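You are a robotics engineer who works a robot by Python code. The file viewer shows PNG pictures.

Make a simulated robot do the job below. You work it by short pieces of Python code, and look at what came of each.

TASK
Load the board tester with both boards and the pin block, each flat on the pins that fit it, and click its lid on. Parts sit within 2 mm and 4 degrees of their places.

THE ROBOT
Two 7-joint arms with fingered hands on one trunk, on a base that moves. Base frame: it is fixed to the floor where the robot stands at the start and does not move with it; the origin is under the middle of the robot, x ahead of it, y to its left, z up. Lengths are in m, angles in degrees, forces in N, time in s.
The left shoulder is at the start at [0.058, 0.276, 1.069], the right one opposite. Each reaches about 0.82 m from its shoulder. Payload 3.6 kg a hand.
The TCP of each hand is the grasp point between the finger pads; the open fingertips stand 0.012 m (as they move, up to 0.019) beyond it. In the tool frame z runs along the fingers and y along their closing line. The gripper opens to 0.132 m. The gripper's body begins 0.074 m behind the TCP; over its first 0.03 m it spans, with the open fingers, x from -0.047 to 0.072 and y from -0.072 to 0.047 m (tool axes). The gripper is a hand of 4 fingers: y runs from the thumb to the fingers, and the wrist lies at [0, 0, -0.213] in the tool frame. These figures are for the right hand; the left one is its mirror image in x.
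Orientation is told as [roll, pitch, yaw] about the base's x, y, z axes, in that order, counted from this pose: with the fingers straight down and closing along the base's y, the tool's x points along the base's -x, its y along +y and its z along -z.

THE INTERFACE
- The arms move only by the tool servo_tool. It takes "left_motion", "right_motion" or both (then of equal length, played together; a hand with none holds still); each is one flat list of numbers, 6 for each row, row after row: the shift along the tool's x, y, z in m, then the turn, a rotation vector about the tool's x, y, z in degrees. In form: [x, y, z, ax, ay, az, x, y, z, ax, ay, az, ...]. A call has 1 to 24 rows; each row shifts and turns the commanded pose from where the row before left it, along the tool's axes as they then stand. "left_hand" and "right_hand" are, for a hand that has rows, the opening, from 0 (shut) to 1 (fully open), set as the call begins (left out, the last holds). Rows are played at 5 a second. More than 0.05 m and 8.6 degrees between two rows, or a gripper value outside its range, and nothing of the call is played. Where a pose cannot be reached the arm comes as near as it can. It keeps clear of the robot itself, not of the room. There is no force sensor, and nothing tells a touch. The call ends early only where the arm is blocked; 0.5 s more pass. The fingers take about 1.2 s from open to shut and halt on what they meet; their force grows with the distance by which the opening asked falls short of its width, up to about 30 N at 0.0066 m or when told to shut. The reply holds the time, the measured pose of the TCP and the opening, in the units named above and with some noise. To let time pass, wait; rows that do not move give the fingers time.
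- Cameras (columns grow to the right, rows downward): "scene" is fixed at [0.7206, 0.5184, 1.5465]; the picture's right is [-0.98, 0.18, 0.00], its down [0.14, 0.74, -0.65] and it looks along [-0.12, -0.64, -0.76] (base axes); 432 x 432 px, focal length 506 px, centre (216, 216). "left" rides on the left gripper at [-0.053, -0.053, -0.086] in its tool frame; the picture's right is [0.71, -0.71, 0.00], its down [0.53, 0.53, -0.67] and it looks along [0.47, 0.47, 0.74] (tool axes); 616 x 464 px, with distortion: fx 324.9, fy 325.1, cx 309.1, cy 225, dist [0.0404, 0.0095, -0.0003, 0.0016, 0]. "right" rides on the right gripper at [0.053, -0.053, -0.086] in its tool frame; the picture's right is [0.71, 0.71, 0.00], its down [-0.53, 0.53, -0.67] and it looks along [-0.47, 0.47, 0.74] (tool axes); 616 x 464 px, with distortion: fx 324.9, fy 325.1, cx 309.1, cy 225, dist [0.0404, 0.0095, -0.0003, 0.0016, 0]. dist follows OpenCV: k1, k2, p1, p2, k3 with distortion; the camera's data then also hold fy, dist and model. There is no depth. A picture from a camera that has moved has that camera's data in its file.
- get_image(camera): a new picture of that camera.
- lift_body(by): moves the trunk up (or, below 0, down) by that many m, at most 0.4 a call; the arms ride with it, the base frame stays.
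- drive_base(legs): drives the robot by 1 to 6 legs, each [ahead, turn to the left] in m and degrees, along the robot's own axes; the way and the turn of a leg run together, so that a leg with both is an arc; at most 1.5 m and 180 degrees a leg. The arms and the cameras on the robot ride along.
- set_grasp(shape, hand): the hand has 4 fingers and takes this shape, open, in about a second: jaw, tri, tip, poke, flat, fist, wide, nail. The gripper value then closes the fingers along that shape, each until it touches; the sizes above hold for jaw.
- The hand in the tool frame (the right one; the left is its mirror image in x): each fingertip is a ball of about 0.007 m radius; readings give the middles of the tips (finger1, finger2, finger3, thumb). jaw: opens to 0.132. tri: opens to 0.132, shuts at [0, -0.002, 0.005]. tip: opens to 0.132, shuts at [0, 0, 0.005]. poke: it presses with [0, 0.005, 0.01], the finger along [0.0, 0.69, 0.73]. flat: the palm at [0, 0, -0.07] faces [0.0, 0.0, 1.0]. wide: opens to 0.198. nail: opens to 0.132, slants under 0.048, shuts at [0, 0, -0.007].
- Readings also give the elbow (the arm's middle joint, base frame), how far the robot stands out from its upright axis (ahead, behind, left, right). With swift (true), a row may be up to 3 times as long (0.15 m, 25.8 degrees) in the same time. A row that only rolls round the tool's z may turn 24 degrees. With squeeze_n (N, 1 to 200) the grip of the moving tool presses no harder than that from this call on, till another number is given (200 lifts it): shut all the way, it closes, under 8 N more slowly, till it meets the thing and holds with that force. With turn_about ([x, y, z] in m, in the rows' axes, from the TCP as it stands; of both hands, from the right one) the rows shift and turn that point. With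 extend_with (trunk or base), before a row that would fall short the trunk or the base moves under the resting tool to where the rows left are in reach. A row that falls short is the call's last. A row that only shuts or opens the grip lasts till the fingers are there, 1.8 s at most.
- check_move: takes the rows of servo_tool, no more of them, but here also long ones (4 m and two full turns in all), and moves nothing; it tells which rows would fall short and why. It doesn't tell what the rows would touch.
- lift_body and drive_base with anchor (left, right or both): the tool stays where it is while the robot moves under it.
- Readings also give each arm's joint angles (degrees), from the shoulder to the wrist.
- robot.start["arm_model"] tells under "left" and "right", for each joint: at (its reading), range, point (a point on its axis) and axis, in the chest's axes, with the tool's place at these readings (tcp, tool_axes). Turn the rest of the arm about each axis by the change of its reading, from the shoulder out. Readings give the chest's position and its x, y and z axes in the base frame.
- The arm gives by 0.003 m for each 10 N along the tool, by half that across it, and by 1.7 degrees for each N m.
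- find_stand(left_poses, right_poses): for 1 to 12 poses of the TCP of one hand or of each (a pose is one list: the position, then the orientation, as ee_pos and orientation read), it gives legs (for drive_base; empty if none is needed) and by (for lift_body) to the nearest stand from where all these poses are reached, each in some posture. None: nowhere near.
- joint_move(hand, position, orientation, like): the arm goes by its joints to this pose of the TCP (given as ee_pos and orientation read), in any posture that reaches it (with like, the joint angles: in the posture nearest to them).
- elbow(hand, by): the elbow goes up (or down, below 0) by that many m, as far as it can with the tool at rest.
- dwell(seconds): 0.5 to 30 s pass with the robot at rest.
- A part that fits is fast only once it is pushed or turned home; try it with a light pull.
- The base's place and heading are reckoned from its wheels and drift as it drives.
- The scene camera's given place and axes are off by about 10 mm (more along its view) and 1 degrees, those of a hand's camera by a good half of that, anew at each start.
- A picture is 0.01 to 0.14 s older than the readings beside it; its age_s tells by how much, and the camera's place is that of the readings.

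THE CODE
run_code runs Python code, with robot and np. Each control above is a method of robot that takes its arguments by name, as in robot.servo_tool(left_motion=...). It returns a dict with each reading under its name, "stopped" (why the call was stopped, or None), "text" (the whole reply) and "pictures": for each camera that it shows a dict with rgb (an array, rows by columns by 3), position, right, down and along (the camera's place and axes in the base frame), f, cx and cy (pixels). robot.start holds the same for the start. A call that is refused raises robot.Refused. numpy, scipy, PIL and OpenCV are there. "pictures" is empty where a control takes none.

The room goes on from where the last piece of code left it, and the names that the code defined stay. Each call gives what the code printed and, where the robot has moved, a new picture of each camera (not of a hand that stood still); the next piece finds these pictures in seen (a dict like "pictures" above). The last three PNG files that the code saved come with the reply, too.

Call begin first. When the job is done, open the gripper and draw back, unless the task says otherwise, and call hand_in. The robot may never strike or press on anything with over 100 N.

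Request:
begin()

```text
The code runs in /workdir/runs/start0.
time: 0.0
left_ee_pos: [0.5142, 0.2666, 1.0748]
left_orientation: [-0.1, 0.1, 0.0]
left_finger_gap: 0.1318
left_shape: jaw
left_fingertips: [[-0.0731, 0.0, 0.0049], [-0.0007, 0.0732, 0.0053], [0.0728, -0.0003, 0.0049], [-0.0009, -0.0724, 0.0048]]
left_joint angles: [100.3, 57.3, -57.2, 76.9, -79.2, 115.2, -44.2]
left_elbow: [0.3148, 0.4287, 1.1583]
right_ee_pos: [0.3972, -0.2181, 1.0846]
right_orientation: [0.0, 0.1, 0.0]
right_finger_gap: 0.1319
right_shape: jaw
right_fingertips: [[0.0726, -0.0001, 0.0051], [0.0001, 0.0725, 0.0051], [-0.0718, -0.0007, 0.0049], [0.0001, -0.0729, 0.0051]]
right_joint angles: [99.6, 62.2, -49.3, 104.4, -64.9, 115.2, 162.8]
right_elbow: [0.2959, -0.456, 1.1652]
trunk travel left (down, up): [-0.325, 0.351]
robot x, y, heading: [0.0002, -0.0039, 0.1]
stands out: [0.596, 0.25, 0.504, 0.526]
chest position: [0.0183, 0.0004, 1.0472]
chest axes: [[0.9969, 0.0, -0.0789], [0.0, 1.0, 0.0], [0.0789, 0.0, 0.9969]]
at 0 s; pictures: scene, right, left
```

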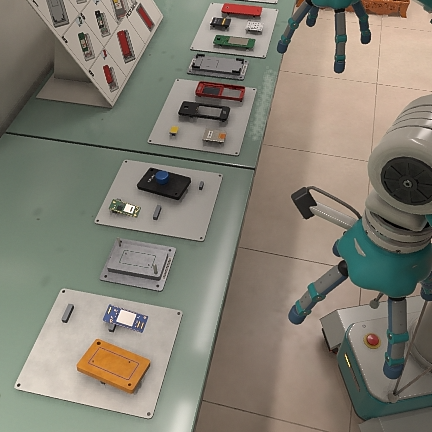

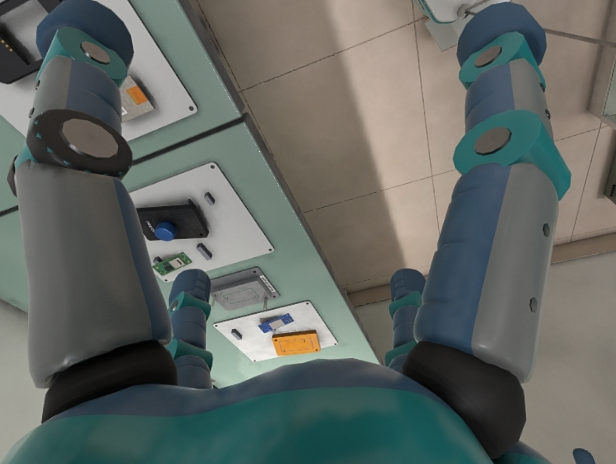

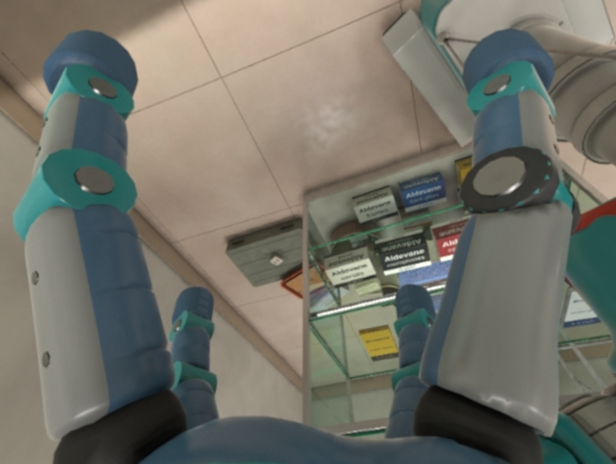

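```python
from PIL import Image
import cv2, json
print(robot.start.keys())
for k,v in robot.start.items():
    if k not in('pictures','text'): print(k, v)
for c,p in robot.start['pictures'].items():
    print(c,{k:v for k,v in p.items() if k!='rgb'})
im=robot.start['pictures']['scene']['rgb']
Image.fromarray(im).resize((1296,1296),Image.LANCZOS).save('scene_big.png')
Image.fromarray(im[140:432,0:260]).resize((1300,1460),Image.LANCZOS).save('scene_crop.png')
```

```text
dict_keys(['stopped', 'text', 'time', 'left_ee_pos', 'left_orientation', 'left_finger_gap', 'left_shape', 'left_fingertips', 'left_joint angles', 'left_elbow', 'right_ee_pos', 'right_orientation', 'right_finger_gap', 'right_shape', 'right_fingertips', 'right_joint angles', 'right_elbow', 'trunk travel left (down, up)', 'robot x, y, heading', 'stands out', 'chest position', 'chest axes', 'pictures', 'arm_model'])
stopped None
time 0.0
left_ee_pos [0.5142, 0.2666, 1.0748]
left_orientation [-0.1, 0.1, 0.0]
left_finger_gap 0.1318
left_shape jaw
left_fingertips [[-0.0731, 0.0, 0.0049], [-0.0007, 0.0732, 0.0053], [0.0728, -0.0003, 0.0049], [-0.0009, -0.0724, 0.0048]]
left_joint angles [100.3, 57.3, -57.2, 76.9, -79.2, 115.2, -44.2]
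left_elbow [0.3148, 0.4287, 1.1583]
right_ee_pos [0.3972, -0.2181, 1.0846]
right_orientation [0.0, 0.1, 0.0]
right_finger_gap 0.1319
right_shape jaw
right_fingertips [[0.0726, -0.0001, 0.0051], [0.0001, 0.0725, 0.0051], [-0.0718, -0.0007, 0.0049], [0.0001, -0.0729, 0.0051]]
right_joint angles [99.6, 62.2, -49.3, 104.4, -64.9, 115.2, 162.8]
right_elbow [0.2959, -0.456, 1.1652]
trunk travel left (down, up) [-0.325, 0.351]
robot x, y, heading [0.0002, -0.0039, 0.1]
stands out [0.596, 0.25, 0.504, 0.526]
chest position [0.0183, 0.0004, 1.0472]
chest axes [[0.9969, 0.0, -0.0789], [0.0, 1.0, 0.0], [0.0789, 0.0, 0.9969]]
arm_model {'left': {'at': [100.31, 57.34, -57.22, 76.88, -79.21, 115.21, -44.21], 'range': [[-66.0, 170.0], [-23.0, 147.0], [-147.0, 147.0], [2.0, 144.0], [-164.0, 164.0], [-115.0, 115.0], [-172.0, 172.0]], 'point': [[0.0188, 0.2146, 0.0014], [0.0386, 0.2756, 0.0241], [0.1089, 0.3295, 0.0542], [0.2858, 0.4319, 0.1366], [0.3591, 0.3937, 0.1868], [0.4757, 0.2667, 0.2797], [0.48, 0.2667, 0.2248]], 'axis': [[0.0003, -0.9553, -0.2955], [-0.18, -0.2908, 0.9397], [-0.7516, -0.5756, -0.3221], [0.4949, -0.1693, -0.8523], [-0.5953, 0.6485, -0.4745], [0.7145, 0.6973, 0.0566], [-0.079, 0.0, 0.9969]], 'slides': [False, False, False, False, False, False, False], 'tcp': [0.4925, 0.2667, 0.0674], 'tool_axes': [[-0.9969, -0.0001, -0.079], [-0.0001, 1.0, 0.0], [0.079, 0.0, -0.9969]]}, 'right': {'at': [99.63, 62.25, -49.28, 104.38, -64.86, 115.17, 162.8], 'range': [[-66.0, 170.0], [-23.0, 147.0], [-147.0, 147.0], [2.0, 144.0], [-164.0, 164.0], [-115.0, 115.0], [-172.0, 172.0]], 'point': [[0.0188, -0.2146, 0.0014], [0.0386, -0.2757, 0.0239], [0.1038, -0.3357, 0.0541], [0.268, -0.4545, 0.1404], [0.3122, -0.3877, 0.1945], [0.3579, -0.2184, 0.2816], [0.3622, -0.2184, 0.2268]], 'axis':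 [[-0.0003, -0.9553, 0.2955], [0.1682, -0.2914, -0.9417], [0.6961, -0.6413, 0.3227], [-0.5828, -0.2423, 0.7757], [0.2332, 0.8645, 0.4452], [-0.9523, 0.2957, -0.0754], [0.079, 0.0001, -0.9969]], 'slides': [False, False, False, False, False, False, False], 'tcp': [0.3747, -0.2184, 0.0694], 'tool_axes': [[-0.9969, 0.0001, -0.079], [0.0001, 1.0, 0.0001], [0.079, 0.0001, -0.9969]]}}
scene {'position': array([0.7206, 0.5184, 1.5465]), 'right': array([-0.9827,  0.185 ,  0.    ]), 'down': array([ 0.1399,  0.7428, -0.6548]), 'along': array([-0.1212, -0.6435, -0.7558]), 'f': 505.6, 'cx': 216.0, 'cy': 216.0, 'age_s': 0.109}
right {'position': array([ 0.3445, -0.2719,  1.1717]), 'right': array([-7.064e-01,  7.079e-01,  4.000e-04]), 'down': array([0.5276, 0.526 , 0.667 ]), 'along': array([ 0.4719,  0.4714, -0.7451]), 'f': 324.9, 'cx': 309.1, 'cy': 225.0, 'fy': 325.1, 'dist': array([ 0.0404,  0.0095, -0.0003,  0.0016,  0.    ]), 'model': 'radial', 'age_s': 0.142}
left {'position': array([0.5685, 0.214 , 1.1611]), 'right': array([-0.7067, -0.7075,  0.0012]), 'down': array([-0.5249,  0.5254,  0.6695]), 'along': array([-0.4745,  0.4725, -0.7427]), 'f': 324.9, 'cx': 309.1, 'cy': 225.0, 'fy': 325.1, 'dist': array([ 0.0404,  0.0095, -0.0003,  0.0016,  0.    ]), 'model': 'radial', 'age_s': 0.111}
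at 0 s; pictures: scene_big.png, scene_crop.png
```

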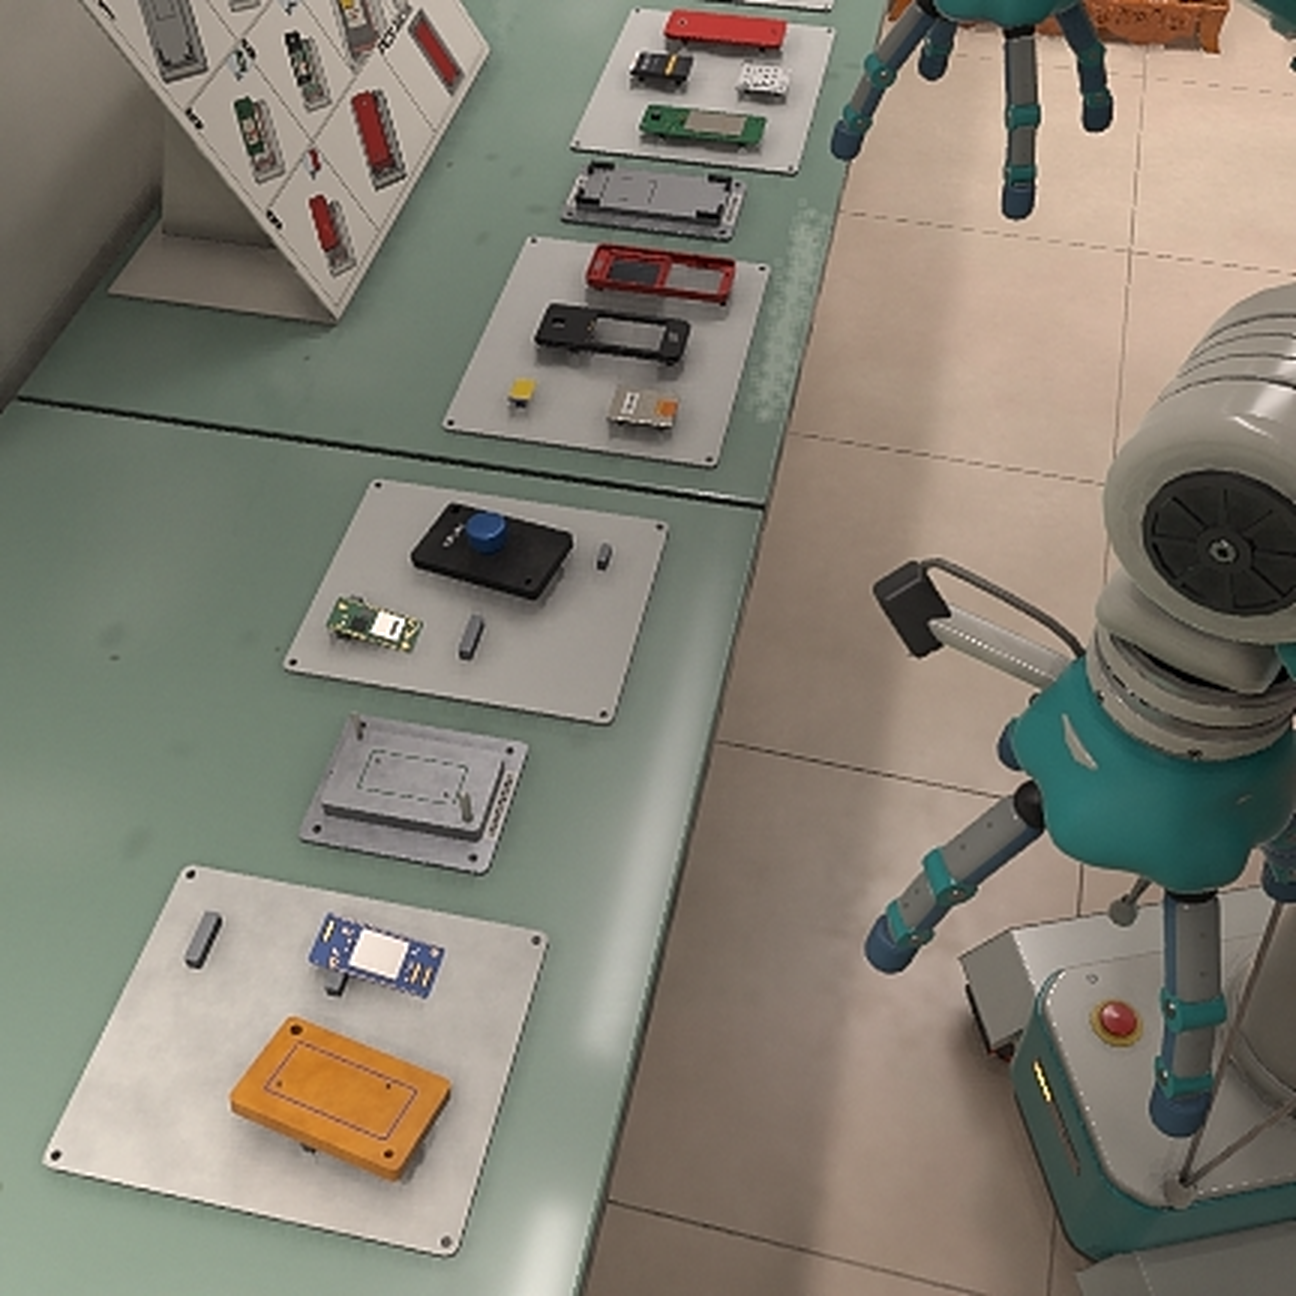

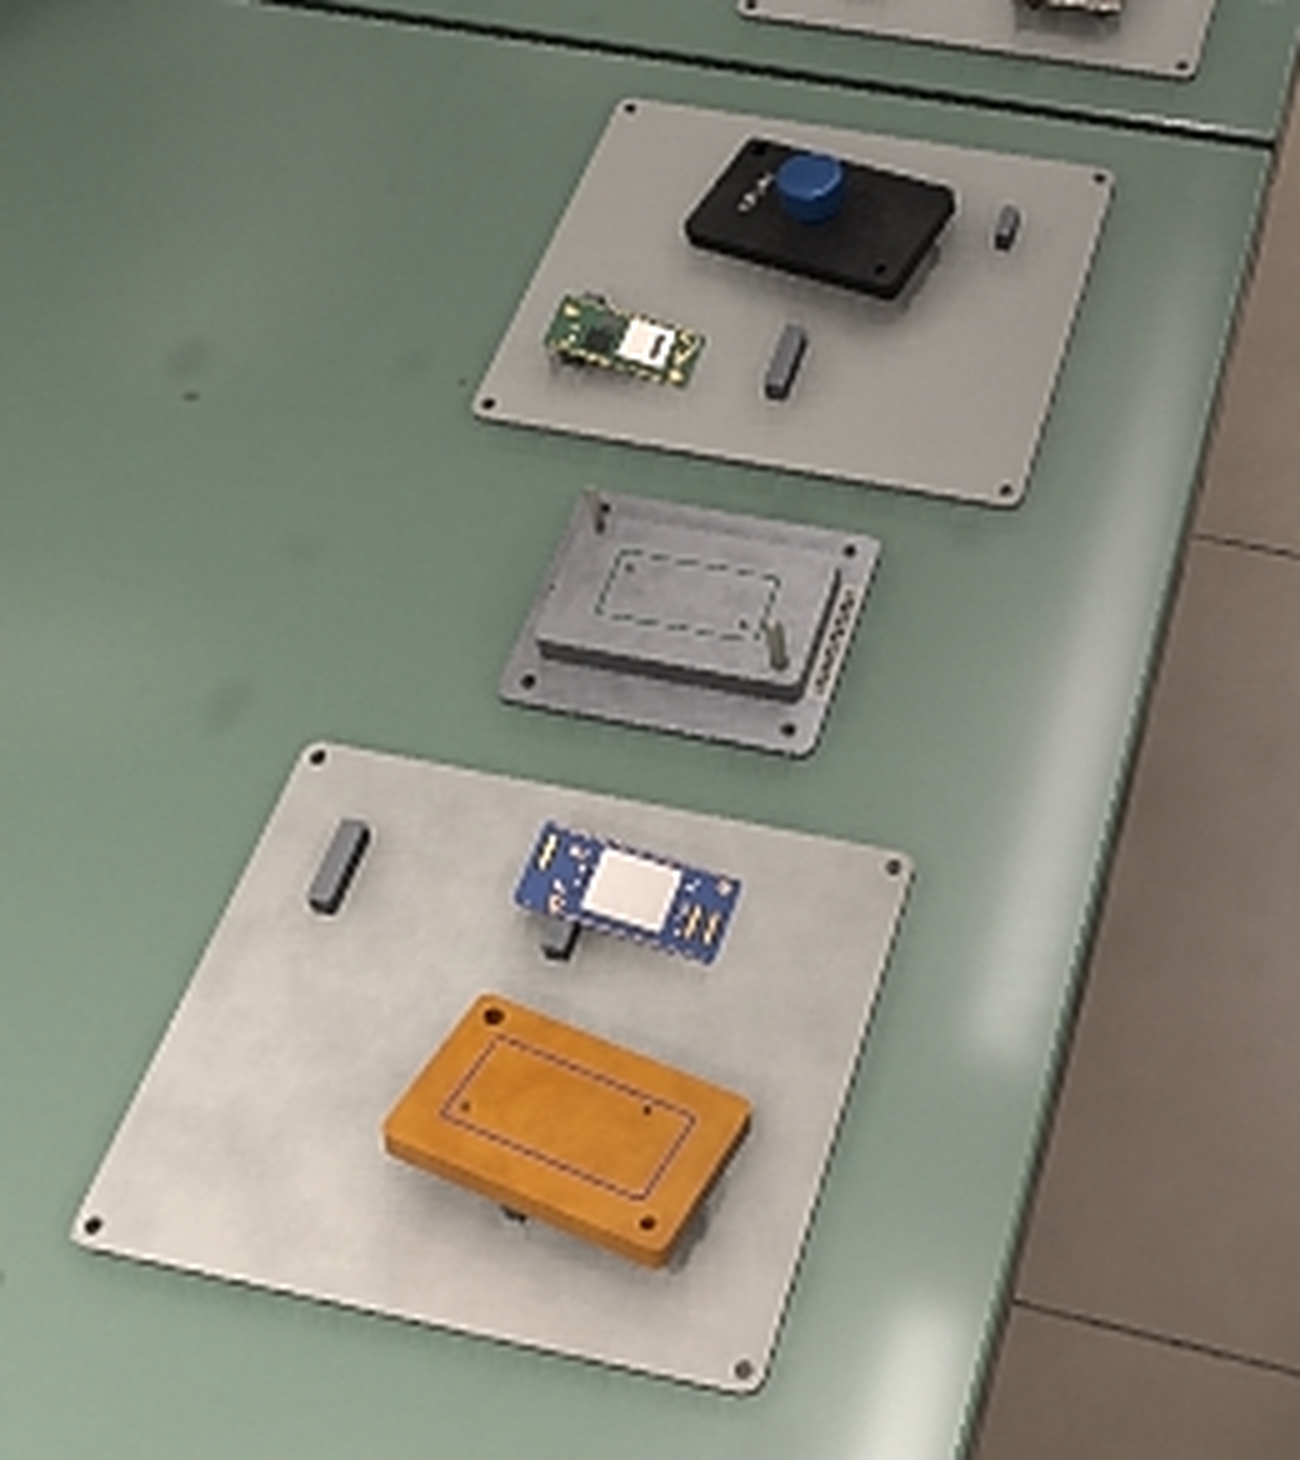

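```python
from scipy.spatial.transform import Rotation as Rot
np.set_printoptions(precision=4,suppress=True,linewidth=150)
def K_of(p):
    return np.array([[p['f'],0,p['cx']],[0,p.get('fy',p['f']),p['cy']],[0,0,1.]]), np.array(p.get('dist',np.zeros(5)),float)
def Rc(p): return np.stack([p['right'],p['down'],p['along']],1)
def ray(p,u,v):
    K,d=K_of(p)
    n=cv2.undistortPoints(np.array([[[u,v]]],float),K,d)[0,0]
    r=Rc(p)@np.array([n[0],n[1],1.]); return np.array(p['position']),r/np.linalg.norm(r)
def onz(p,u,v,z):
    o,r=ray(p,u,v); return o+r*(z-o[2])/r[2]
def proj(p,P):
    K,d=K_of(p); P=np.atleast_2d(P).astype(float)
    Q=(P-p['position'])@Rc(p)
    uv,_=cv2.projectPoints(Q,np.zeros(3),np.zeros(3),K,d); return uv[:,0]
def tri(obs):
    A=np.zeros((3,3));b=np.zeros(3)
    for p,u,v in obs:
        o,r=ray(p,u,v);M=np.eye(3)-np.outer(r,r);A+=M;b+=M@o
    X=np.linalg.solve(A,b)
    return X,[np.round(proj(p,X)[0]-[u,v],1) for p,u,v in obs]
S0=robot.start['pictures']['scene'];R0=robot.start['pictures']['right']
Image.fromarray(R0['rgb'][140:380,120:360]).resize((1200,1200),Image.LANCZOS).save('r.png')
# tray corner screws
print(tri([(S0,661/3,526/3),(R0,212,166)]))
print(tri([(S0,603/3,714/3),(R0,269,249)]))
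print(tri([(S0,538/3,940/3),(R0,307,303)]))
print(tri([(S0,486/3,528/3),(R0,165,231)]))
```

```text
(array([ 0.5775, -0.2044,  0.8245]), [array([-0.9, -0.7]), array([ 1.9, -0.6])])
(array([ 0.6436, -0.0565,  0.8191]), [array([-1.7, -1. ]), array([ 2.2, -0.9])])
(array([0.7054, 0.0893, 0.8161]), [array([-2.6, -1.4]), array([ 2.5, -1. ])])
(array([ 0.6936, -0.1974,  0.8488]), [array([-0. , -0.1]), array([ 0.1, -0.1])])
at 0 s; pictures: r.png
```

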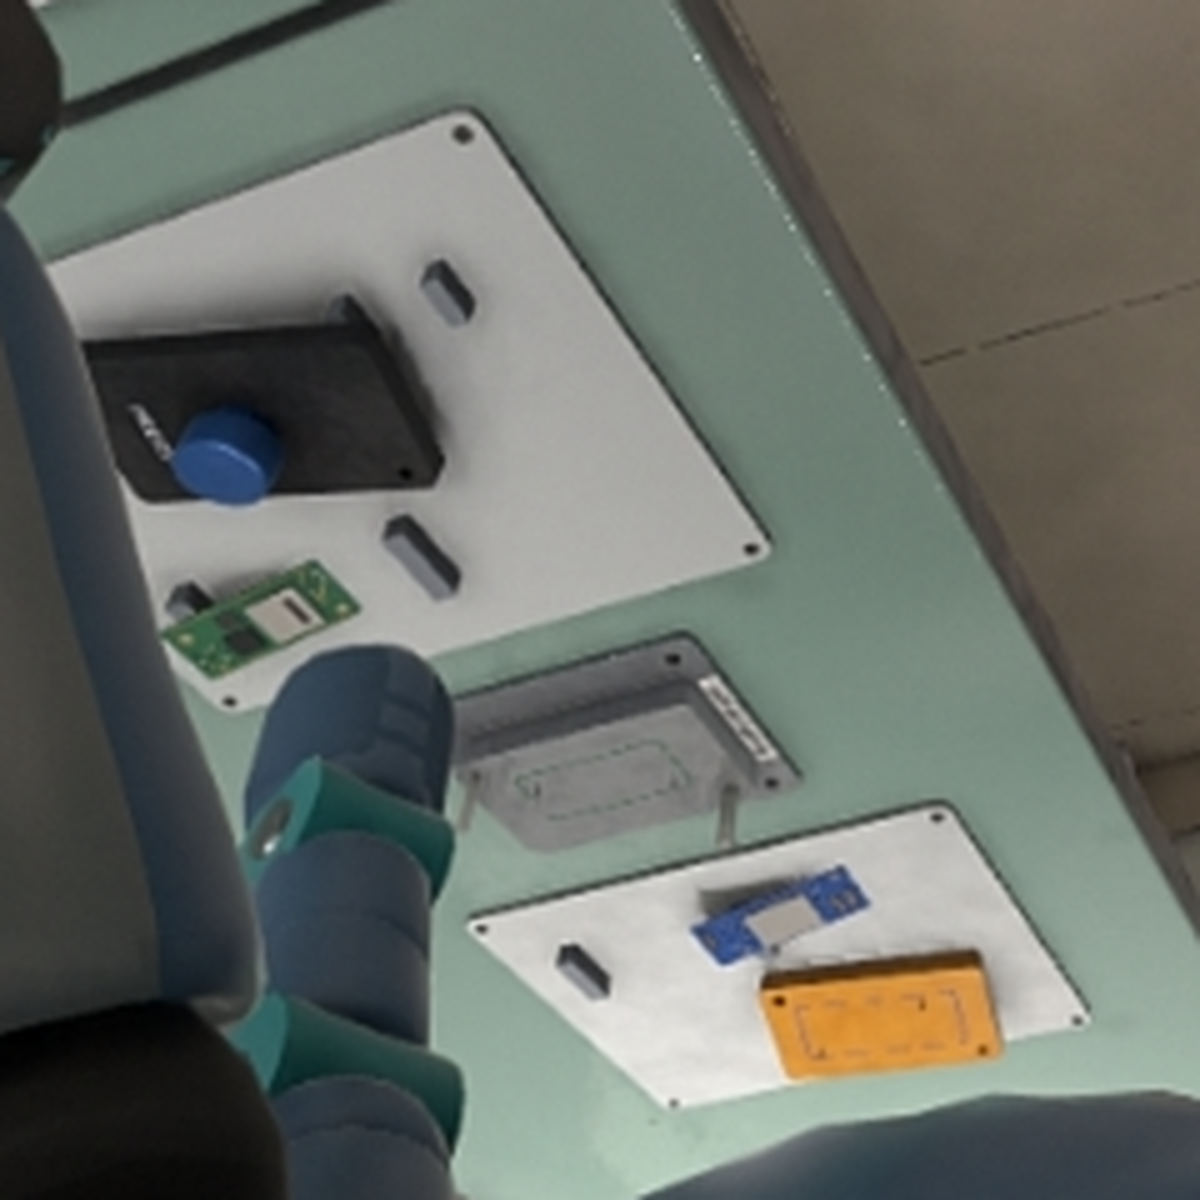

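```python
for n,(u,v,z) in dict(edge1=(765,510,.82),edge2=(715,743,.82),edge3=(583,1290,.82),edge0=(850,170,.82),tester=(413,775,.84),green=(375,624,.84),blue=(376,955,.84),orange=(343,1090,.85),lid=(492,548,.85),
  t1=(378,484,.82),t2=(661,526,.82),t3=(603,714,.82),t4=(292,663,.82),u1=(190,873,.82),u2=(538,940,.82),u3=(446,1242,.82),u4=(55,1155,.82),stand=(335,320,.82),wall=(20,400,.82)).items():
    print(n,onz(S0,u/3,v/3,z))
```

```text
edge1 [ 0.5018 -0.2087  0.82  ]
edge2 [ 0.5785 -0.0184  0.82  ]
edge3 [0.7066 0.2814 0.82  ]
edge0 [ 0.329  -0.6094  0.82  ]
tester [ 0.7579 -0.0132  0.84  ]
green [ 0.7713 -0.1342  0.84  ]
blue [0.7869 0.0998 0.84  ]
orange [0.8068 0.1768 0.85  ]
lid [ 0.6919 -0.177   0.85  ]
t1 [ 0.7615 -0.2842  0.82  ]
t2 [ 0.575  -0.2066  0.82  ]
t3 [ 0.641  -0.0528  0.82  ]
t4 [ 0.8262 -0.1293  0.82  ]
u1 [0.8878 0.0166 0.82  ]
u2 [0.7017 0.095  0.82  ]
u3 [0.7669 0.2476 0.82  ]
u4 [0.9515 0.1699 0.82  ]
stand [ 0.7813 -0.4779  0.82  ]
wall [ 1.0149 -0.424   0.82  ]
at 0 s; pictures: none, as the robot has not moved
```

```python
L0=robot.start['pictures']['left']
th=np.radians(-23); A=np.array([np.cos(th),np.sin(th),0]);B=np.array([-np.sin(th),np.cos(th),0])
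def ab(P): return np.array([P@A,P@B,P[2]])
for n,(p,u,v,z) in dict(wall1=(L0,10,95,0),wall2=(L0,300,385,0),cab=(L0,305,195,0),cab2=(L0,470,150,0),box=(L0,228,240,0),box2=(L0,255,287,0),wallR=(R0,355,305,0),wallR2=(R0,600,262,0),basefront=(S0,340,360,.28),lidar=(S0,322,320,.15),basec=(S0,365,418,.28)).items():
    P=onz(p,u,v,z);print(n,P,ab(P))
for h in('left','right'):
  print(h,robot.find_stand(**{h+'_poses':[[0.758,-0.013,0.85,0,0,-23],[0.758,-0.013,0.95,0,0,-23]]}))
```

```text
wall1 [0.9763 1.2548 0.    ] [0.4084 1.5366 0.    ]
wall2 [-1.4128  2.3012  0.    ] [-2.1996  1.5663  0.    ]
cab [-0.0336  0.8389  0.    ] [-0.3587  0.7591  0.    ]
cab2 [-0.3402  0.2242  0.    ] [-0.4007  0.0735  0.    ]
box [0.0426 1.3114 0.    ] [-0.4731  1.2238  0.    ]
box2 [-0.2935  1.516   0.    ] [-0.8625  1.2808  0.    ]
wallR [1.3559 1.1385 0.    ] [0.8033 1.5778 0.    ]
wallR2 [0.2078 1.7149 0.    ] [-0.4788  1.6597  0.    ]
basefront [ 0.2873 -0.0012  0.28  ] [0.2649 0.1112 0.28  ]
lidar [ 0.2526 -0.1903  0.15  ] [ 0.3069 -0.0765  0.15  ]
basec [0.2788 0.1546 0.28  ] [0.1962 0.2513 0.28  ]
left {'stopped': None, 'text': 'legs: [[0.0, -14.0], [0.3092, 0.0], [0.0, 14.0]]\nby: 0.0', 'legs': [[0.0, -14.0], [0.3092, 0.0], [0.0, 14.0]], 'by': 0.0, 'pictures': {}}
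right {'stopped': None, 'text': 'legs: [[0.0, 14.0], [0.3092, 0.0], [0.0, -14.0]]\nby: 0.0', 'legs': [[0.0, 14.0], [0.3092, 0.0], [0.0, -14.0]], 'by': 0.0, 'pictures': {}}
at 0 s; pictures: scene
```

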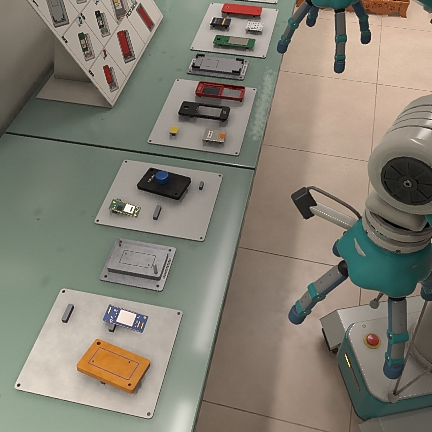

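```python
r=robot.drive_base(legs=[[0.12,0],[0,45],[0.25,0],[0,-68]])
print(r['text'])
```

```text
time: 8.3
left_ee_pos: [0.8899, 0.2481, 1.0747]
left_orientation: [0.1, 0.1, -22.7]
left_finger_gap: 0.1318
left_shape: jaw
left_fingertips: [[-0.0731, 0.0, 0.0049], [-0.0007, 0.0732, 0.0053], [0.0728, -0.0003, 0.0049], [-0.0009, -0.0724, 0.0048]]
left_joint angles: [100.4, 57.2, -57.2, 76.8, -79.2, 115.3, -44.1]
left_elbow: [0.7685, 0.477, 1.1648]
right_ee_pos: [0.5941, -0.1541, 1.0855]
right_orientation: [0.1, 0.1, -22.6]
right_finger_gap: 0.1319
right_shape: jaw
right_fingertips: [[0.0726, -0.0001, 0.0051], [0.0001, 0.0725, 0.0051], [-0.0718, -0.0007, 0.0049], [0.0001, -0.0729, 0.0051]]
right_joint angles: [99.6, 62.4, -49.2, 104.4, -64.8, 115.2, 162.7]
right_elbow: [0.4089, -0.3311, 1.1679]
trunk travel left (down, up): [-0.325, 0.351]
robot x, y, heading: [0.3128, 0.2016, -22.8]
stands out: [0.595, 0.256, 0.503, 0.527]
chest position: [0.3292, 0.1947, 1.0483]
chest axes: [[0.92, -0.3841, -0.0786], [0.3852, 0.9228, 0.0001], [0.0725, -0.0303, 0.9969]]
at 8 s; pictures: scene, right, left
```

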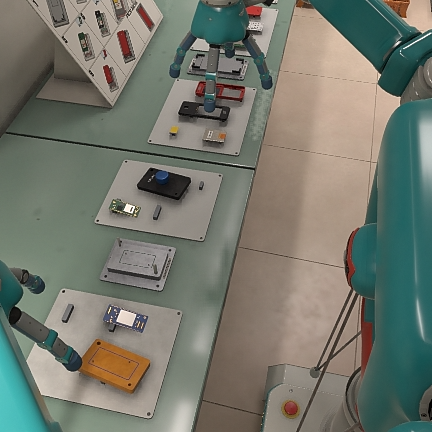

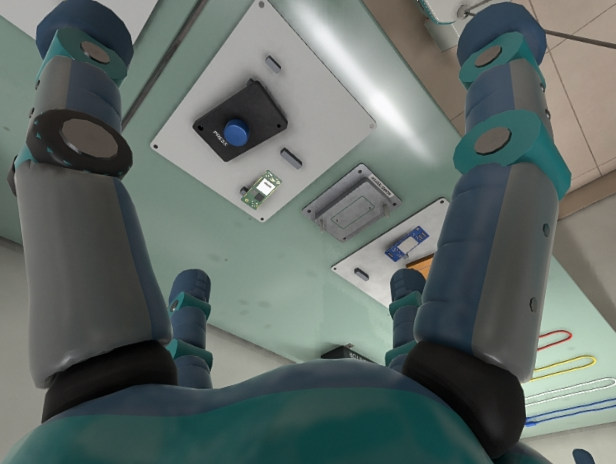

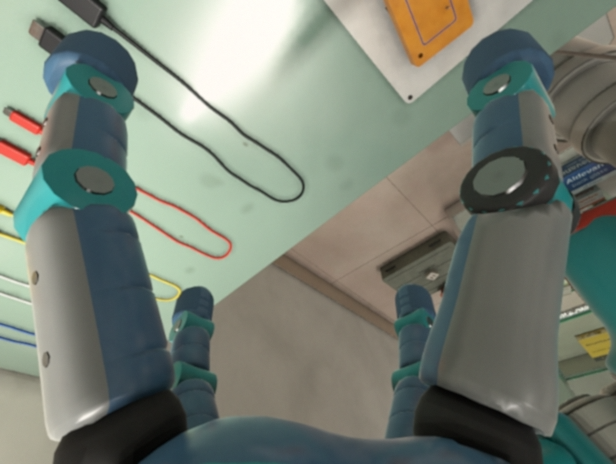

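```python
R00=np.diag([-1.,1,-1])
def R_of(o): return Rot.from_euler('xyz',o,degrees=True).as_matrix()@R00
def o_of(R): return Rot.from_matrix(R@R00).as_euler('xyz',degrees=True)
HD=-22.8
th=np.radians(HD); A=np.array([np.cos(th),np.sin(th),0]);B=np.array([-np.sin(th),np.cos(th),0]);Z=np.array([0,0,1.])
last=r
def pose(h,r=None):
    r=r or last
    return np.array(r[h+'_ee_pos']),R_of(r[h+'_orientation'])
def rows_to(p0,R0_,p1,R1,step=0.03,astep=7.,n=None):
    rv=Rot.from_matrix(R0_.T@R1).as_rotvec()
    if n is None: n=max(1,int(np.ceil(max(np.linalg.norm(p1-p0)/step,np.degrees(np.linalg.norm(rv))/astep))))
    rows=[];R=R0_.copy();dR=Rot.from_rotvec(rv/n).as_matrix()
    for i in range(n):
        rows.append(list(R.T@((p1-p0)/n))+list(np.degrees(rv/n)));R=R@dR
    return rows
def flat(rows): return [float(x) for r_ in rows for x in r_]
rs=[robot.dwell(seconds=0.5) for i in range(8)]
for h in('left','right'):
    print(h,np.array([x[h+'_ee_pos'] for x in rs]).std(0),np.array([x[h+'_orientation'] for x in rs]).std(0),np.array([x[h+'_ee_pos'] for x in rs]).mean(0))
last=rs[-1]
g=robot.get_image(camera='right');print(g.keys(),g['text'])
for h,P in [('right',[0.758,-0.013,0.86]),('right',[0.771,-0.134,0.85]),('right',[0.692,-0.177,0.86]),('left',[0.758,-0.013,0.86]),('left',[0.787,0.1,0.85]),('left',[0.807,0.177,0.85])]:
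    for yaw in (0,90,-90):
        p,R=pose(h)
        c=robot.check_move(**{h+'_motion':flat(rows_to(p,R,np.array(P),R_of([0,0,HD+yaw]),n=4))})
        print(h,P,yaw,c['text'][:300])
```

```text
left [0.0005 0.001  0.0006] [0.     0.0484 0.0484] [0.8906 0.248  1.0744]
right [0.001  0.0009 0.0004] [0.     0.     0.0484] [ 0.5958 -0.1546  1.0862]
dict_keys(['stopped', 'text', 'taken', 'pictures']) taken
right [0.758, -0.013, 0.86] 0 every row is in reach
right fingertips at the last pose, as now bent (base frame): [[0.689, 0.016, 0.856], [0.783, 0.055, 0.856], [0.822, -0.04, 0.856], [0.727, -0.079, 0.856]]
right [0.758, -0.013, 0.86] 90 every row is in reach
right fingertips at the last pose, as now bent (base frame): [[0.728, -0.078, 0.856], [0.689, 0.016, 0.856], [0.783, 0.055, 0.856], [0.823, -0.04, 0.856]]
right [0.758, -0.013, 0.86] -90 right hand would fall short: row 3, 4 (row 3: joint 3, 7 at its end (1 is at the shoulder); short by 0.052 m and 16.0 degrees; another posture of the arm reaches the last pose; with extend_with the robot looks for a place from which the rows are in reach)
right fingertips at the last pose, as now be
right [0.771, -0.134, 0.85] 0 every row is in reach
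right fingertips at the last pose, as now bent (base frame): [[0.702, -0.105, 0.846], [0.796, -0.066, 0.846], [0.835, -0.16, 0.846], [0.74, -0.2, 0.846]]
right [0.771, -0.134, 0.85] 90 every row is in reach
right fingertips at the last pose, as now bent (base frame): [[0.741, -0.199, 0.846], [0.702, -0.105, 0.846], [0.797, -0.066, 0.846], [0.836, -0.161, 0.846]]
right [0.771, -0.134, 0.85] -90 right hand would fall short: row 3, 4 (row 3: joint 3, 7 at its end (1 is at the shoulder); short by 0.044 m and 15.0 degrees; another posture of the arm reaches the last pose; with extend_with the robot looks for a place from which the rows are in reach)
right fingertips at the last pose, as now be
right [0.692, -0.177, 0.86] 0 every row is in reach
right fingertips at the last pose, as now bent (base frame): [[0.623, -0.148, 0.856], [0.717, -0.109, 0.856], [0.756, -0.204, 0.856], [0.661, -0.243, 0.856]]
right [0.692, -0.177, 0.86] 90 every row is in reach
right fingertips at the last pose, as now bent (base frame): [[0.662, -0.242, 0.856], [0.623, -0.148, 0.856], [0.717, -0.109, 0.856], [0.757, -0.204, 0.856]]
right [0.692, -0.177, 0.86] -90 right hand would fall short: row 3, 4 (row 3: joint 3, 7 at its end (1 is at the shoulder); short by 0.049 m and 18.0 degrees; another posture of the arm reaches the last pose; with extend_with the robot looks for a place from which the rows are in reach)
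right fingertips at the last pose, as now be
left [0.758, -0.013, 0.86] 0 every row is in reach
left fingertips at the last pose, as now bent (base frame): [[0.824, -0.041, 0.857], [0.785, 0.054, 0.857], [0.689, 0.015, 0.857], [0.728, -0.08, 0.857]]
left [0.758, -0.013, 0.86] 90 every row is in reach
left fingertips at the last pose, as now bent (base frame): [[0.785, 0.054, 0.857], [0.689, 0.015, 0.857], [0.728, -0.08, 0.857], [0.824, -0.041, 0.857]]
left [0.758, -0.013, 0.86] -90 every row is in reach
left fingertips at the last pose, as now bent (base frame): [[0.728, -0.08, 0.857], [0.824, -0.041, 0.857], [0.785, 0.054, 0.857], [0.689, 0.015, 0.857]]
left [0.787, 0.1, 0.85] 0 every row is in reach
left fingertips at the last pose, as now bent (base frame): [[0.853, 0.072, 0.847], [0.814, 0.167, 0.847], [0.718, 0.128, 0.847], [0.757, 0.033, 0.847]]
left [0.787, 0.1, 0.85] 90 every row is in reach
left fingertips at the last pose, as now bent (base frame): [[0.814, 0.167, 0.847], [0.718, 0.128, 0.847], [0.757, 0.033, 0.847], [0.853, 0.072, 0.847]]
left [0.787, 0.1, 0.85] -90 every row is in reach
left fingertips at the last pose, as now bent (base frame): [[0.757, 0.033, 0.847], [0.853, 0.072, 0.847], [0.814, 0.167, 0.847], [0.718, 0.128, 0.847]]
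left [0.807, 0.177, 0.85] 0 every row is in reach
left fingertips at the last pose, as now bent (base frame): [[0.873, 0.149, 0.847], [0.834, 0.244, 0.847], [0.738, 0.205, 0.847], [0.777, 0.11, 0.847]]
left [0.807, 0.177, 0.85] 90 every row is in reach
left fingertips at the last pose, as now bent (base frame): [[0.834, 0.244, 0.847], [0.738, 0.205, 0.847], [0.777, 0.11, 0.847], [0.873, 0.149, 0.847]]
left [0.807, 0.177, 0.85] -90 every row is in reach
left fingertips at the last pose, as now bent (base frame): [[0.777, 0.11, 0.847], [0.873, 0.149, 0.847], [0.834, 0.244, 0.847], [0.738, 0.205, 0.847]]
at 12 s; pictures: scene
```

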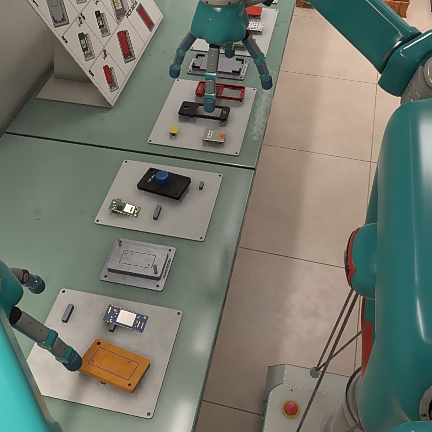

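```python
cmd={h:(np.array([x[h+'_ee_pos'] for x in rs]).mean(0),R_of(np.array([x[h+'_orientation'] for x in rs]).mean(0))) for h in('left','right')}
def goto(h,P,R=None,step=0.025,astep=7.,n=None,quiet=False,**kw):
    global last
    p0,R0_=cmd[h]; P=np.array(P,float); R=R0_ if R is None else R
    rows=rows_to(p0,R0_,P,R,step,astep,n)
    for i in range(0,len(rows),24):
        last=robot.servo_tool(**{h+'_motion':flat(rows[i:i+24])},**kw)
        if last['stopped']: print('STOPPED',last['stopped']);break
    cmd[h]=(P,R)
    p,Rm=pose(h)
    e=(p-P)*1000; ea=np.degrees(Rot.from_matrix(Rm@R.T).as_rotvec())
    if not quiet or np.linalg.norm(e)>4: print(h,'at',p,'err mm',np.round(e,1),'deg',np.round(ea,2),'gap',last[h+'_finger_gap'],'j',last[h+'_joint angles'])
    if 'short' in last['text']: print(last['text'][:400])
    return last
DB={}
def snap(h,name=None,n=6):
    ps=[robot.get_image(camera=h)['pictures'][h] for i in range(n)]
    p=dict(ps[-1]); 
    p['rgb']=np.mean([q['rgb'].astype(np.float32) for q in ps],0)
    pos=np.array([q['position'] for q in ps]); p['position']=pos.mean(0); p['pstd']=pos.std(0)
    M=np.mean([Rc(q) for q in ps],0);U,_,Vt=np.linalg.svd(M);M=U@Vt
    p['right'],p['down'],p['along']=M.T
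    p['hand']=h
    if h in cmd: p['cmd']=(cmd[h][0].copy(),cmd[h][1].copy())
    if name: DB[name]=p
    return p
def u8(a): return np.clip(a,0,255).astype(np.uint8)
def crop(p,cx,cy,w,h=None,s=None,name='c.png',grid=True,marks=None,gain=1.,gamma=1.):
    h=h or w; s=s or max(1,int(1100/max(w,h)))
    x0=int(round(cx-w/2));y0=int(round(cy-h/2))
    im=p['rgb'].astype(np.float32)
    M=np.array([[s,0,(-x0+0.5)*s-0.5],[0,s,(-y0+0.5)*s-0.5]],float)
    o=cv2.warpAffine(im,M,(w*s,h*s),flags=cv2.INTER_CUBIC)
    o=u8(255*(np.clip(o*gain,0,255)/255)**gamma).copy()
    if grid:
        st=10 if w<=130 else 20 if w<=300 else 50
        for x in range((x0//st+1)*st,x0+w,st):
            X=int((x-x0+0.5)*s);cv2.line(o,(X,0),(X,10),(255,255,0),1);cv2.putText(o,str(x),(X-12,24),0,0.42,(255,255,0),1)
        for y in range((y0//st+1)*st,y0+h,st):
            Y=int((y-y0+0.5)*s);cv2.line(o,(0,Y),(10,Y),(255,255,0),1);cv2.putText(o,str(y),(12,Y+4),0,0.42,(255,255,0),1)
    if marks is not None:
        for u,v in marks: cv2.drawMarker(o,(int(round((u-x0+0.5)*s-0.5)),int(round((v-y0+0.5)*s-0.5))),(255,0,0),cv2.MARKER_CROSS,9,1)
    if name: Image.fromarray(o).save(name)
    return o
last=robot.set_grasp(shape='nail',hand='right');print(last['right_fingertips'])
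goto('right',[0.765,-0.14,0.93],R_of([0,0,HD+90]))
p=snap('right','r0');print(p['pstd'],p['position'])
crop(p,308,232,616,464,s=2,name='a.png')
```

```text
[[0.0941, 0.0004, -0.0068], [0.0001, 0.0725, 0.0051], [-0.0931, -0.0001, -0.007], [0.0001, -0.0729, 0.0051]]
right at [ 0.7632 -0.1393  0.9306] err mm [-1.8  0.7  0.6] deg [-0.12 -0.28  0.3 ] gap 0.1316 j [94.8, 40.2, -68.2, 75.0, -85.2, 97.2, 54.9]
[0. 0. 0.] [ 0.792  -0.2082  1.0176]
at 17 s; pictures: scene, right, a.png
```

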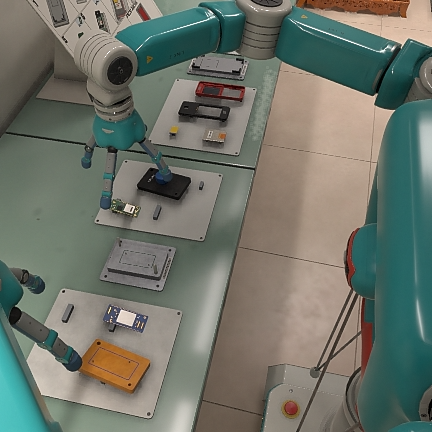

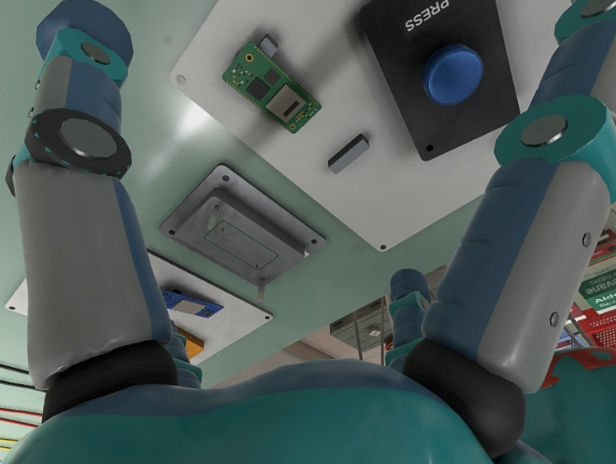

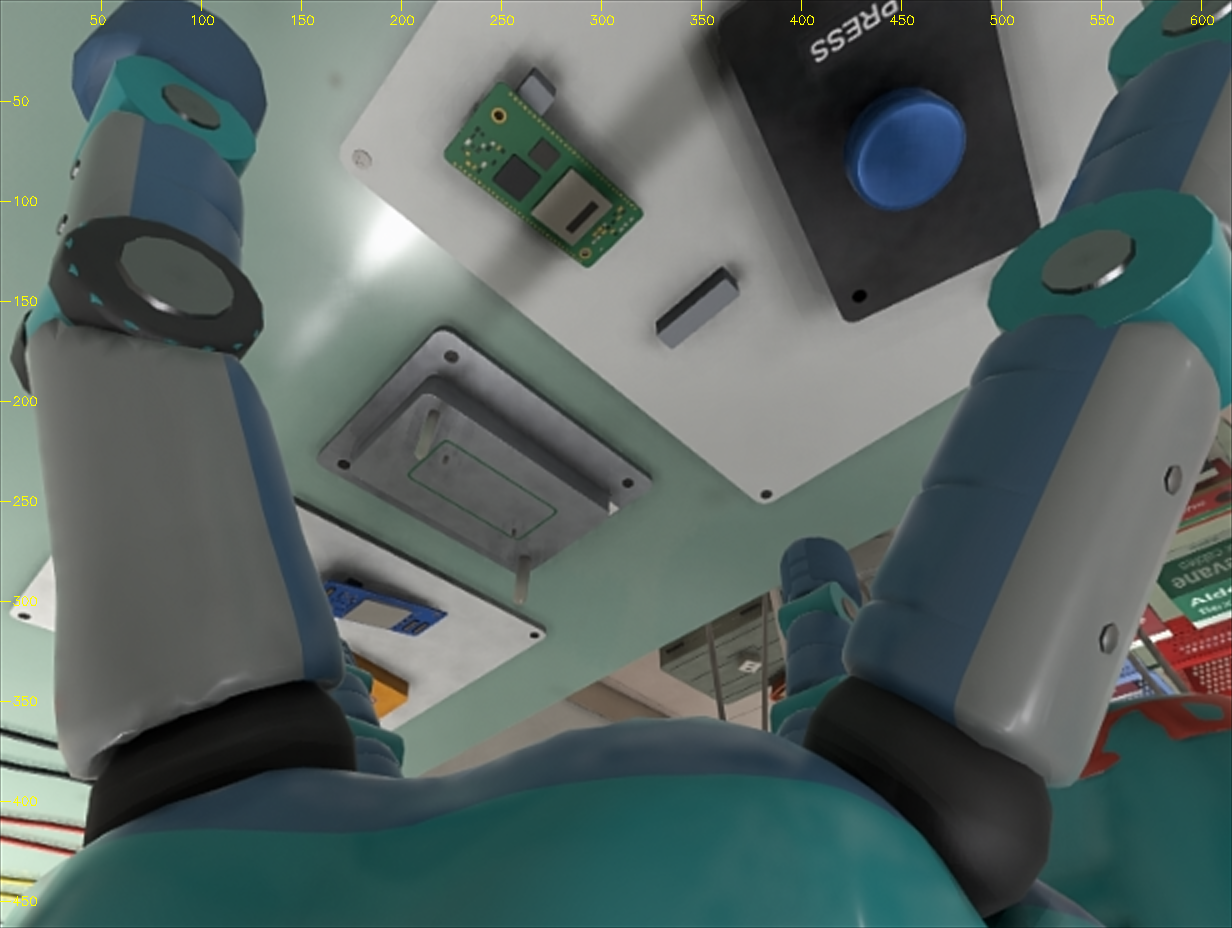

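```python
a=robot.get_image(camera='right')['pictures']['right']['rgb'].astype(float);b=robot.get_image(camera='right')['pictures']['right']['rgb'].astype(float)
print('img noise',(a-b).std()/1.414)
def snap(h,name=None,n=4):
    global last
    rs=[];ps=[]
    for i in range(n):
        r_=robot.dwell(seconds=0.5);rs.append(r_)
        ps.append(robot.get_image(camera=h)['pictures'][h])
    last=rs[-1]
    p=dict(ps[-1]); 
    p['rgb']=np.mean([q['rgb'].astype(np.float32) for q in ps],0)
    pos=np.array([q['position'] for q in ps]); p['position']=pos.mean(0); p['pstd']=pos.std(0)
    M=np.mean([Rc(q) for q in ps],0);U,_,Vt=np.linalg.svd(M);M=U@Vt
    p['right'],p['down'],p['along']=M.T
    p['hand']=h
    if h in cmd:
        p['cmd']=(cmd[h][0].copy(),cmd[h][1].copy())
        p['tcp']=(np.mean([x[h+'_ee_pos'] for x in rs],0),Rot.from_matrix([R_of(x[h+'_orientation']) for x in rs]).mean().as_matrix())
        p['tips']=np.mean([x[h+'_fingertips'] for x in rs],0)
        p['j']=np.mean([x[h+'_joint angles'] for x in rs],0)
    if name: DB[name]=p
    return p
def campose(h,P,R):
    s=1 if h=='right' else -1
    return P+R@np.array([0.053*s,-0.053,-0.086]), R@np.array([-0.4719*s,0.4719,0.7447])
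def view(h,target,yaw,z,name,tilt=0,up=0.0,**kw):
    # camera looks at target; tool z height given; tilt>0 makes the camera look more steeply down
    s=1 if h=='right' else -1
    R=R_of([0,0,HD+yaw])
    ax=np.array([0.7071*s,0.7071,0])*s
    R=R@Rot.from_rotvec(np.radians(tilt)*np.array([0.7071,0.7071*s,0])).as_matrix()
    c,d=campose(h,np.zeros(3),R)
    if up: d=Rot.from_rotvec(np.radians(up)*(R@np.array([0.7071,0.7071*s,0]))).apply(d)
    cz=z+c[2]; t=(target[2]-cz)/d[2]
    C=np.array(target)-d*t
    goto(h,C-c,R,**kw)
    return snap(h,name)
for t in (20,-20):
    R=R_of([0,0,0])@Rot.from_rotvec(np.radians(t)*np.array([0.7071,0.7071,0])).as_matrix();print(t,campose('right',np.zeros(3),R))
G=np.array([0.771,-0.134,0.83])
ims=[]
for i,yaw in enumerate((90,150,210)):
    p=view('right',G,yaw,0.90,'g%d'%i,up=12); print(p['pstd'],p['tcp'][0]-p['cmd'][0])
    ims.append(u8(p['rgb']))
Image.fromarray(np.vstack([np.hstack(ims[:2]),np.hstack([ims[2],ims[2]*0])])).save('a.png')
```

```text
img noise 0.9502260077975674
20 (array([-0.029 , -0.029 ,  0.1064]), array([ 0.2633,  0.2633, -0.928 ]))
-20 (array([-0.0706, -0.0706,  0.0552]), array([ 0.6235,  0.6235, -0.4715]))
right at [ 0.7758 -0.1475  0.9011] err mm [-0.7  0.   1.1] deg [-0.08 -0.18  0.3 ] gap 0.1316 j [92.6, 38.3, -69.6, 71.5, -87.2, 94.6, 52.2]
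[0.     0.0001 0.    ] [-0.0008 -0.0003  0.0014]
right at [ 0.7836 -0.1344  0.901 ] err mm [-1.9  1.6  1. ] deg [-0.14  0.02  0.3 ] gap 0.1316 j [93.2, 35.5, -69.4, 68.5, -87.8, 95.1, -8.0]
[0. 0. 0.] [-0.0019  0.0015  0.0013]
right at [ 0.7791 -0.1207  0.9009] err mm [-0.9  1.7  0.9] deg [ 0.01 -0.1   0.5 ] gap 0.1316 j [93.0, 35.3, -68.8, 71.3, -88.0, 95.2, -65.2]
[0.     0.     0.0001] [-0.001   0.0015  0.0011]
at 28 s; pictures: scene, right, a.png
```

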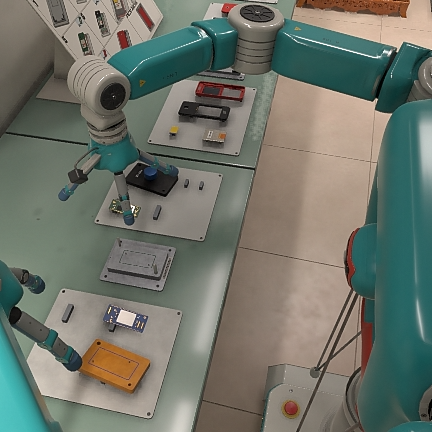

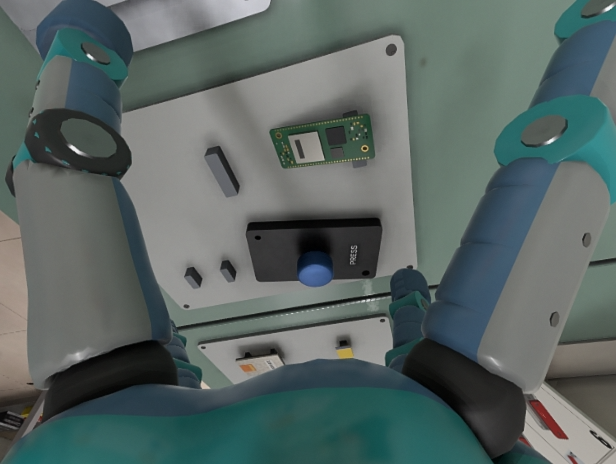

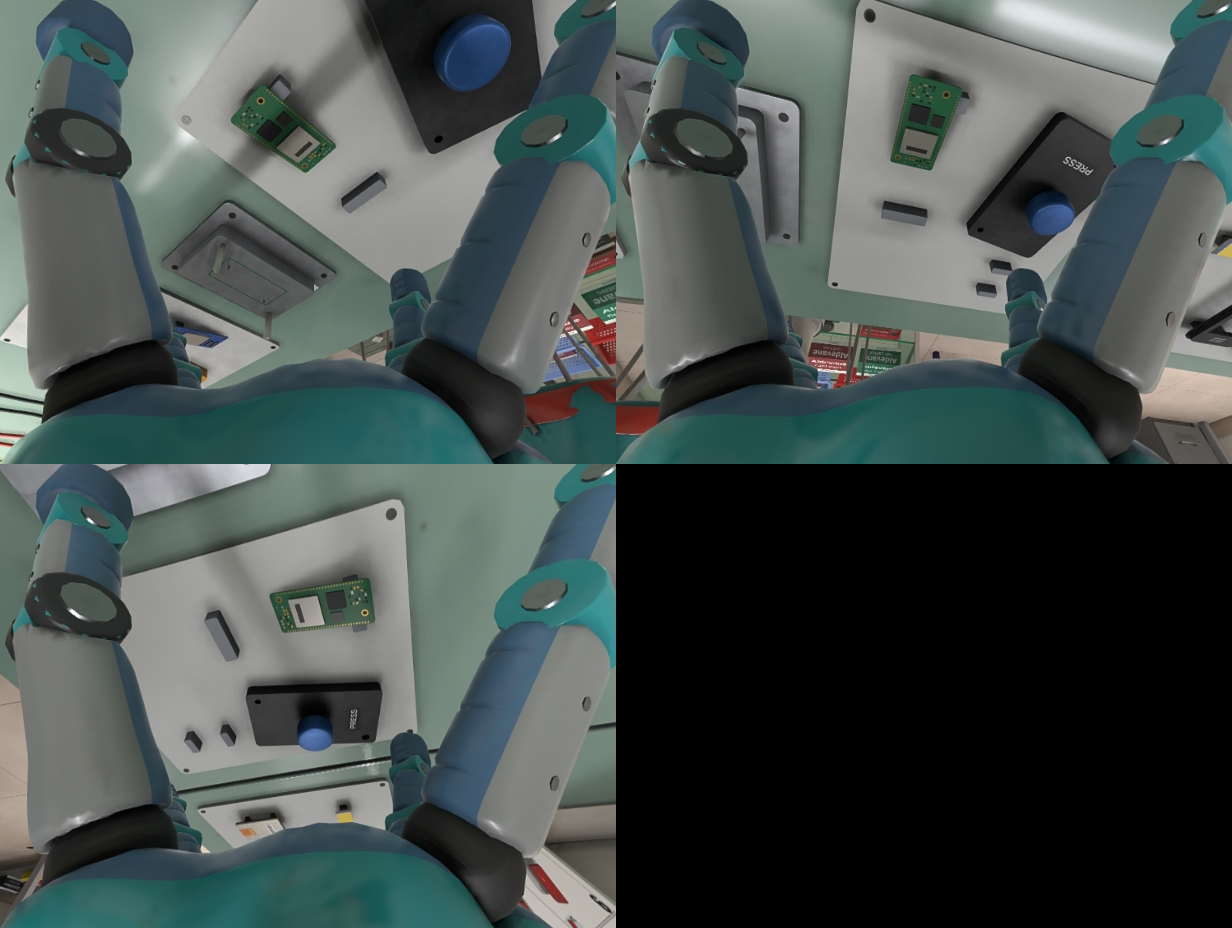

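```python
goto('right',cmd['right'][0]+[0,0,0.05])
p=snap('right','g3')
print('knob top',tri([(DB['r0'],452,75),(DB['g0'],473,52)]))
print('screw t4',tri([(DB['r0'],180,79),(DB['g0'],186,120),(DB['g1'],870-616,16),(DB['g2'],391,513-464)]))
print('hole',tri([(DB['r0'],248.5,57),(DB['g0'],261,100.5),(DB['g1'],947-616,94.5),(DB['g2'],365,612-464)]))
print('hole2',tri([(DB['r0'],292,126),(DB['g0'],305,166),(DB['g1'],898-616,158),(DB['g2'],279,599-464)]))
print('knob now',tri([(DB['g1'],1051-616,216),(DB['g2'],315,738-464)]))
o=[crop(DB['g0'],290,125,130,s=5,name=None),crop(DB['g1'],315,120,130,s=5,name=None),crop(DB['g2'],320,140,130,s=5,name=None),crop(DB['g2'],315,250,162,s=4,name=None)]
o[3]=cv2.resize(o[3],(650,650))
Image.fromarray(np.vstack([np.hstack(o[:2]),np.hstack(o[2:])])).save('a.png')
```

```text
right at [ 0.7789 -0.1231  0.9508] err mm [-1.1 -0.7  0.8] deg [-0.09 -0.11  0.2 ] gap 0.1316 j [97.6, 35.9, -67.0, 68.9, -85.2, 99.8, -66.0]
knob top (array([ 0.8413, -0.2203,  1.0887]), [array([44.2, 35.8]), array([-37.1, -30.3])])
screw t4 (array([ 0.8344, -0.1187,  0.819 ]), [array([4.4, 3.4]), array([5.2, 4.1]), array([ 2.6, -3.3]), array([10. , -5.1])])
hole (array([ 0.8006, -0.1488,  0.8295]), [array([3.8, 3.7]), array([4.1, 4.6]), array([ 2.9, -1.9]), array([ 7.4, -4.1])])
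hole2 (array([ 0.7653, -0.1177,  0.8204]), [array([2.4, 2.8]), array([2.7, 3.4]), array([ 2.1, -1.3]), array([ 6. , -4.1])])
knob now (array([ 0.7239, -0.2017,  0.842 ]), [array([1.6, 4.2]), array([ 1.5, -3.5])])
at 32 s; pictures: scene, right, a.png
```

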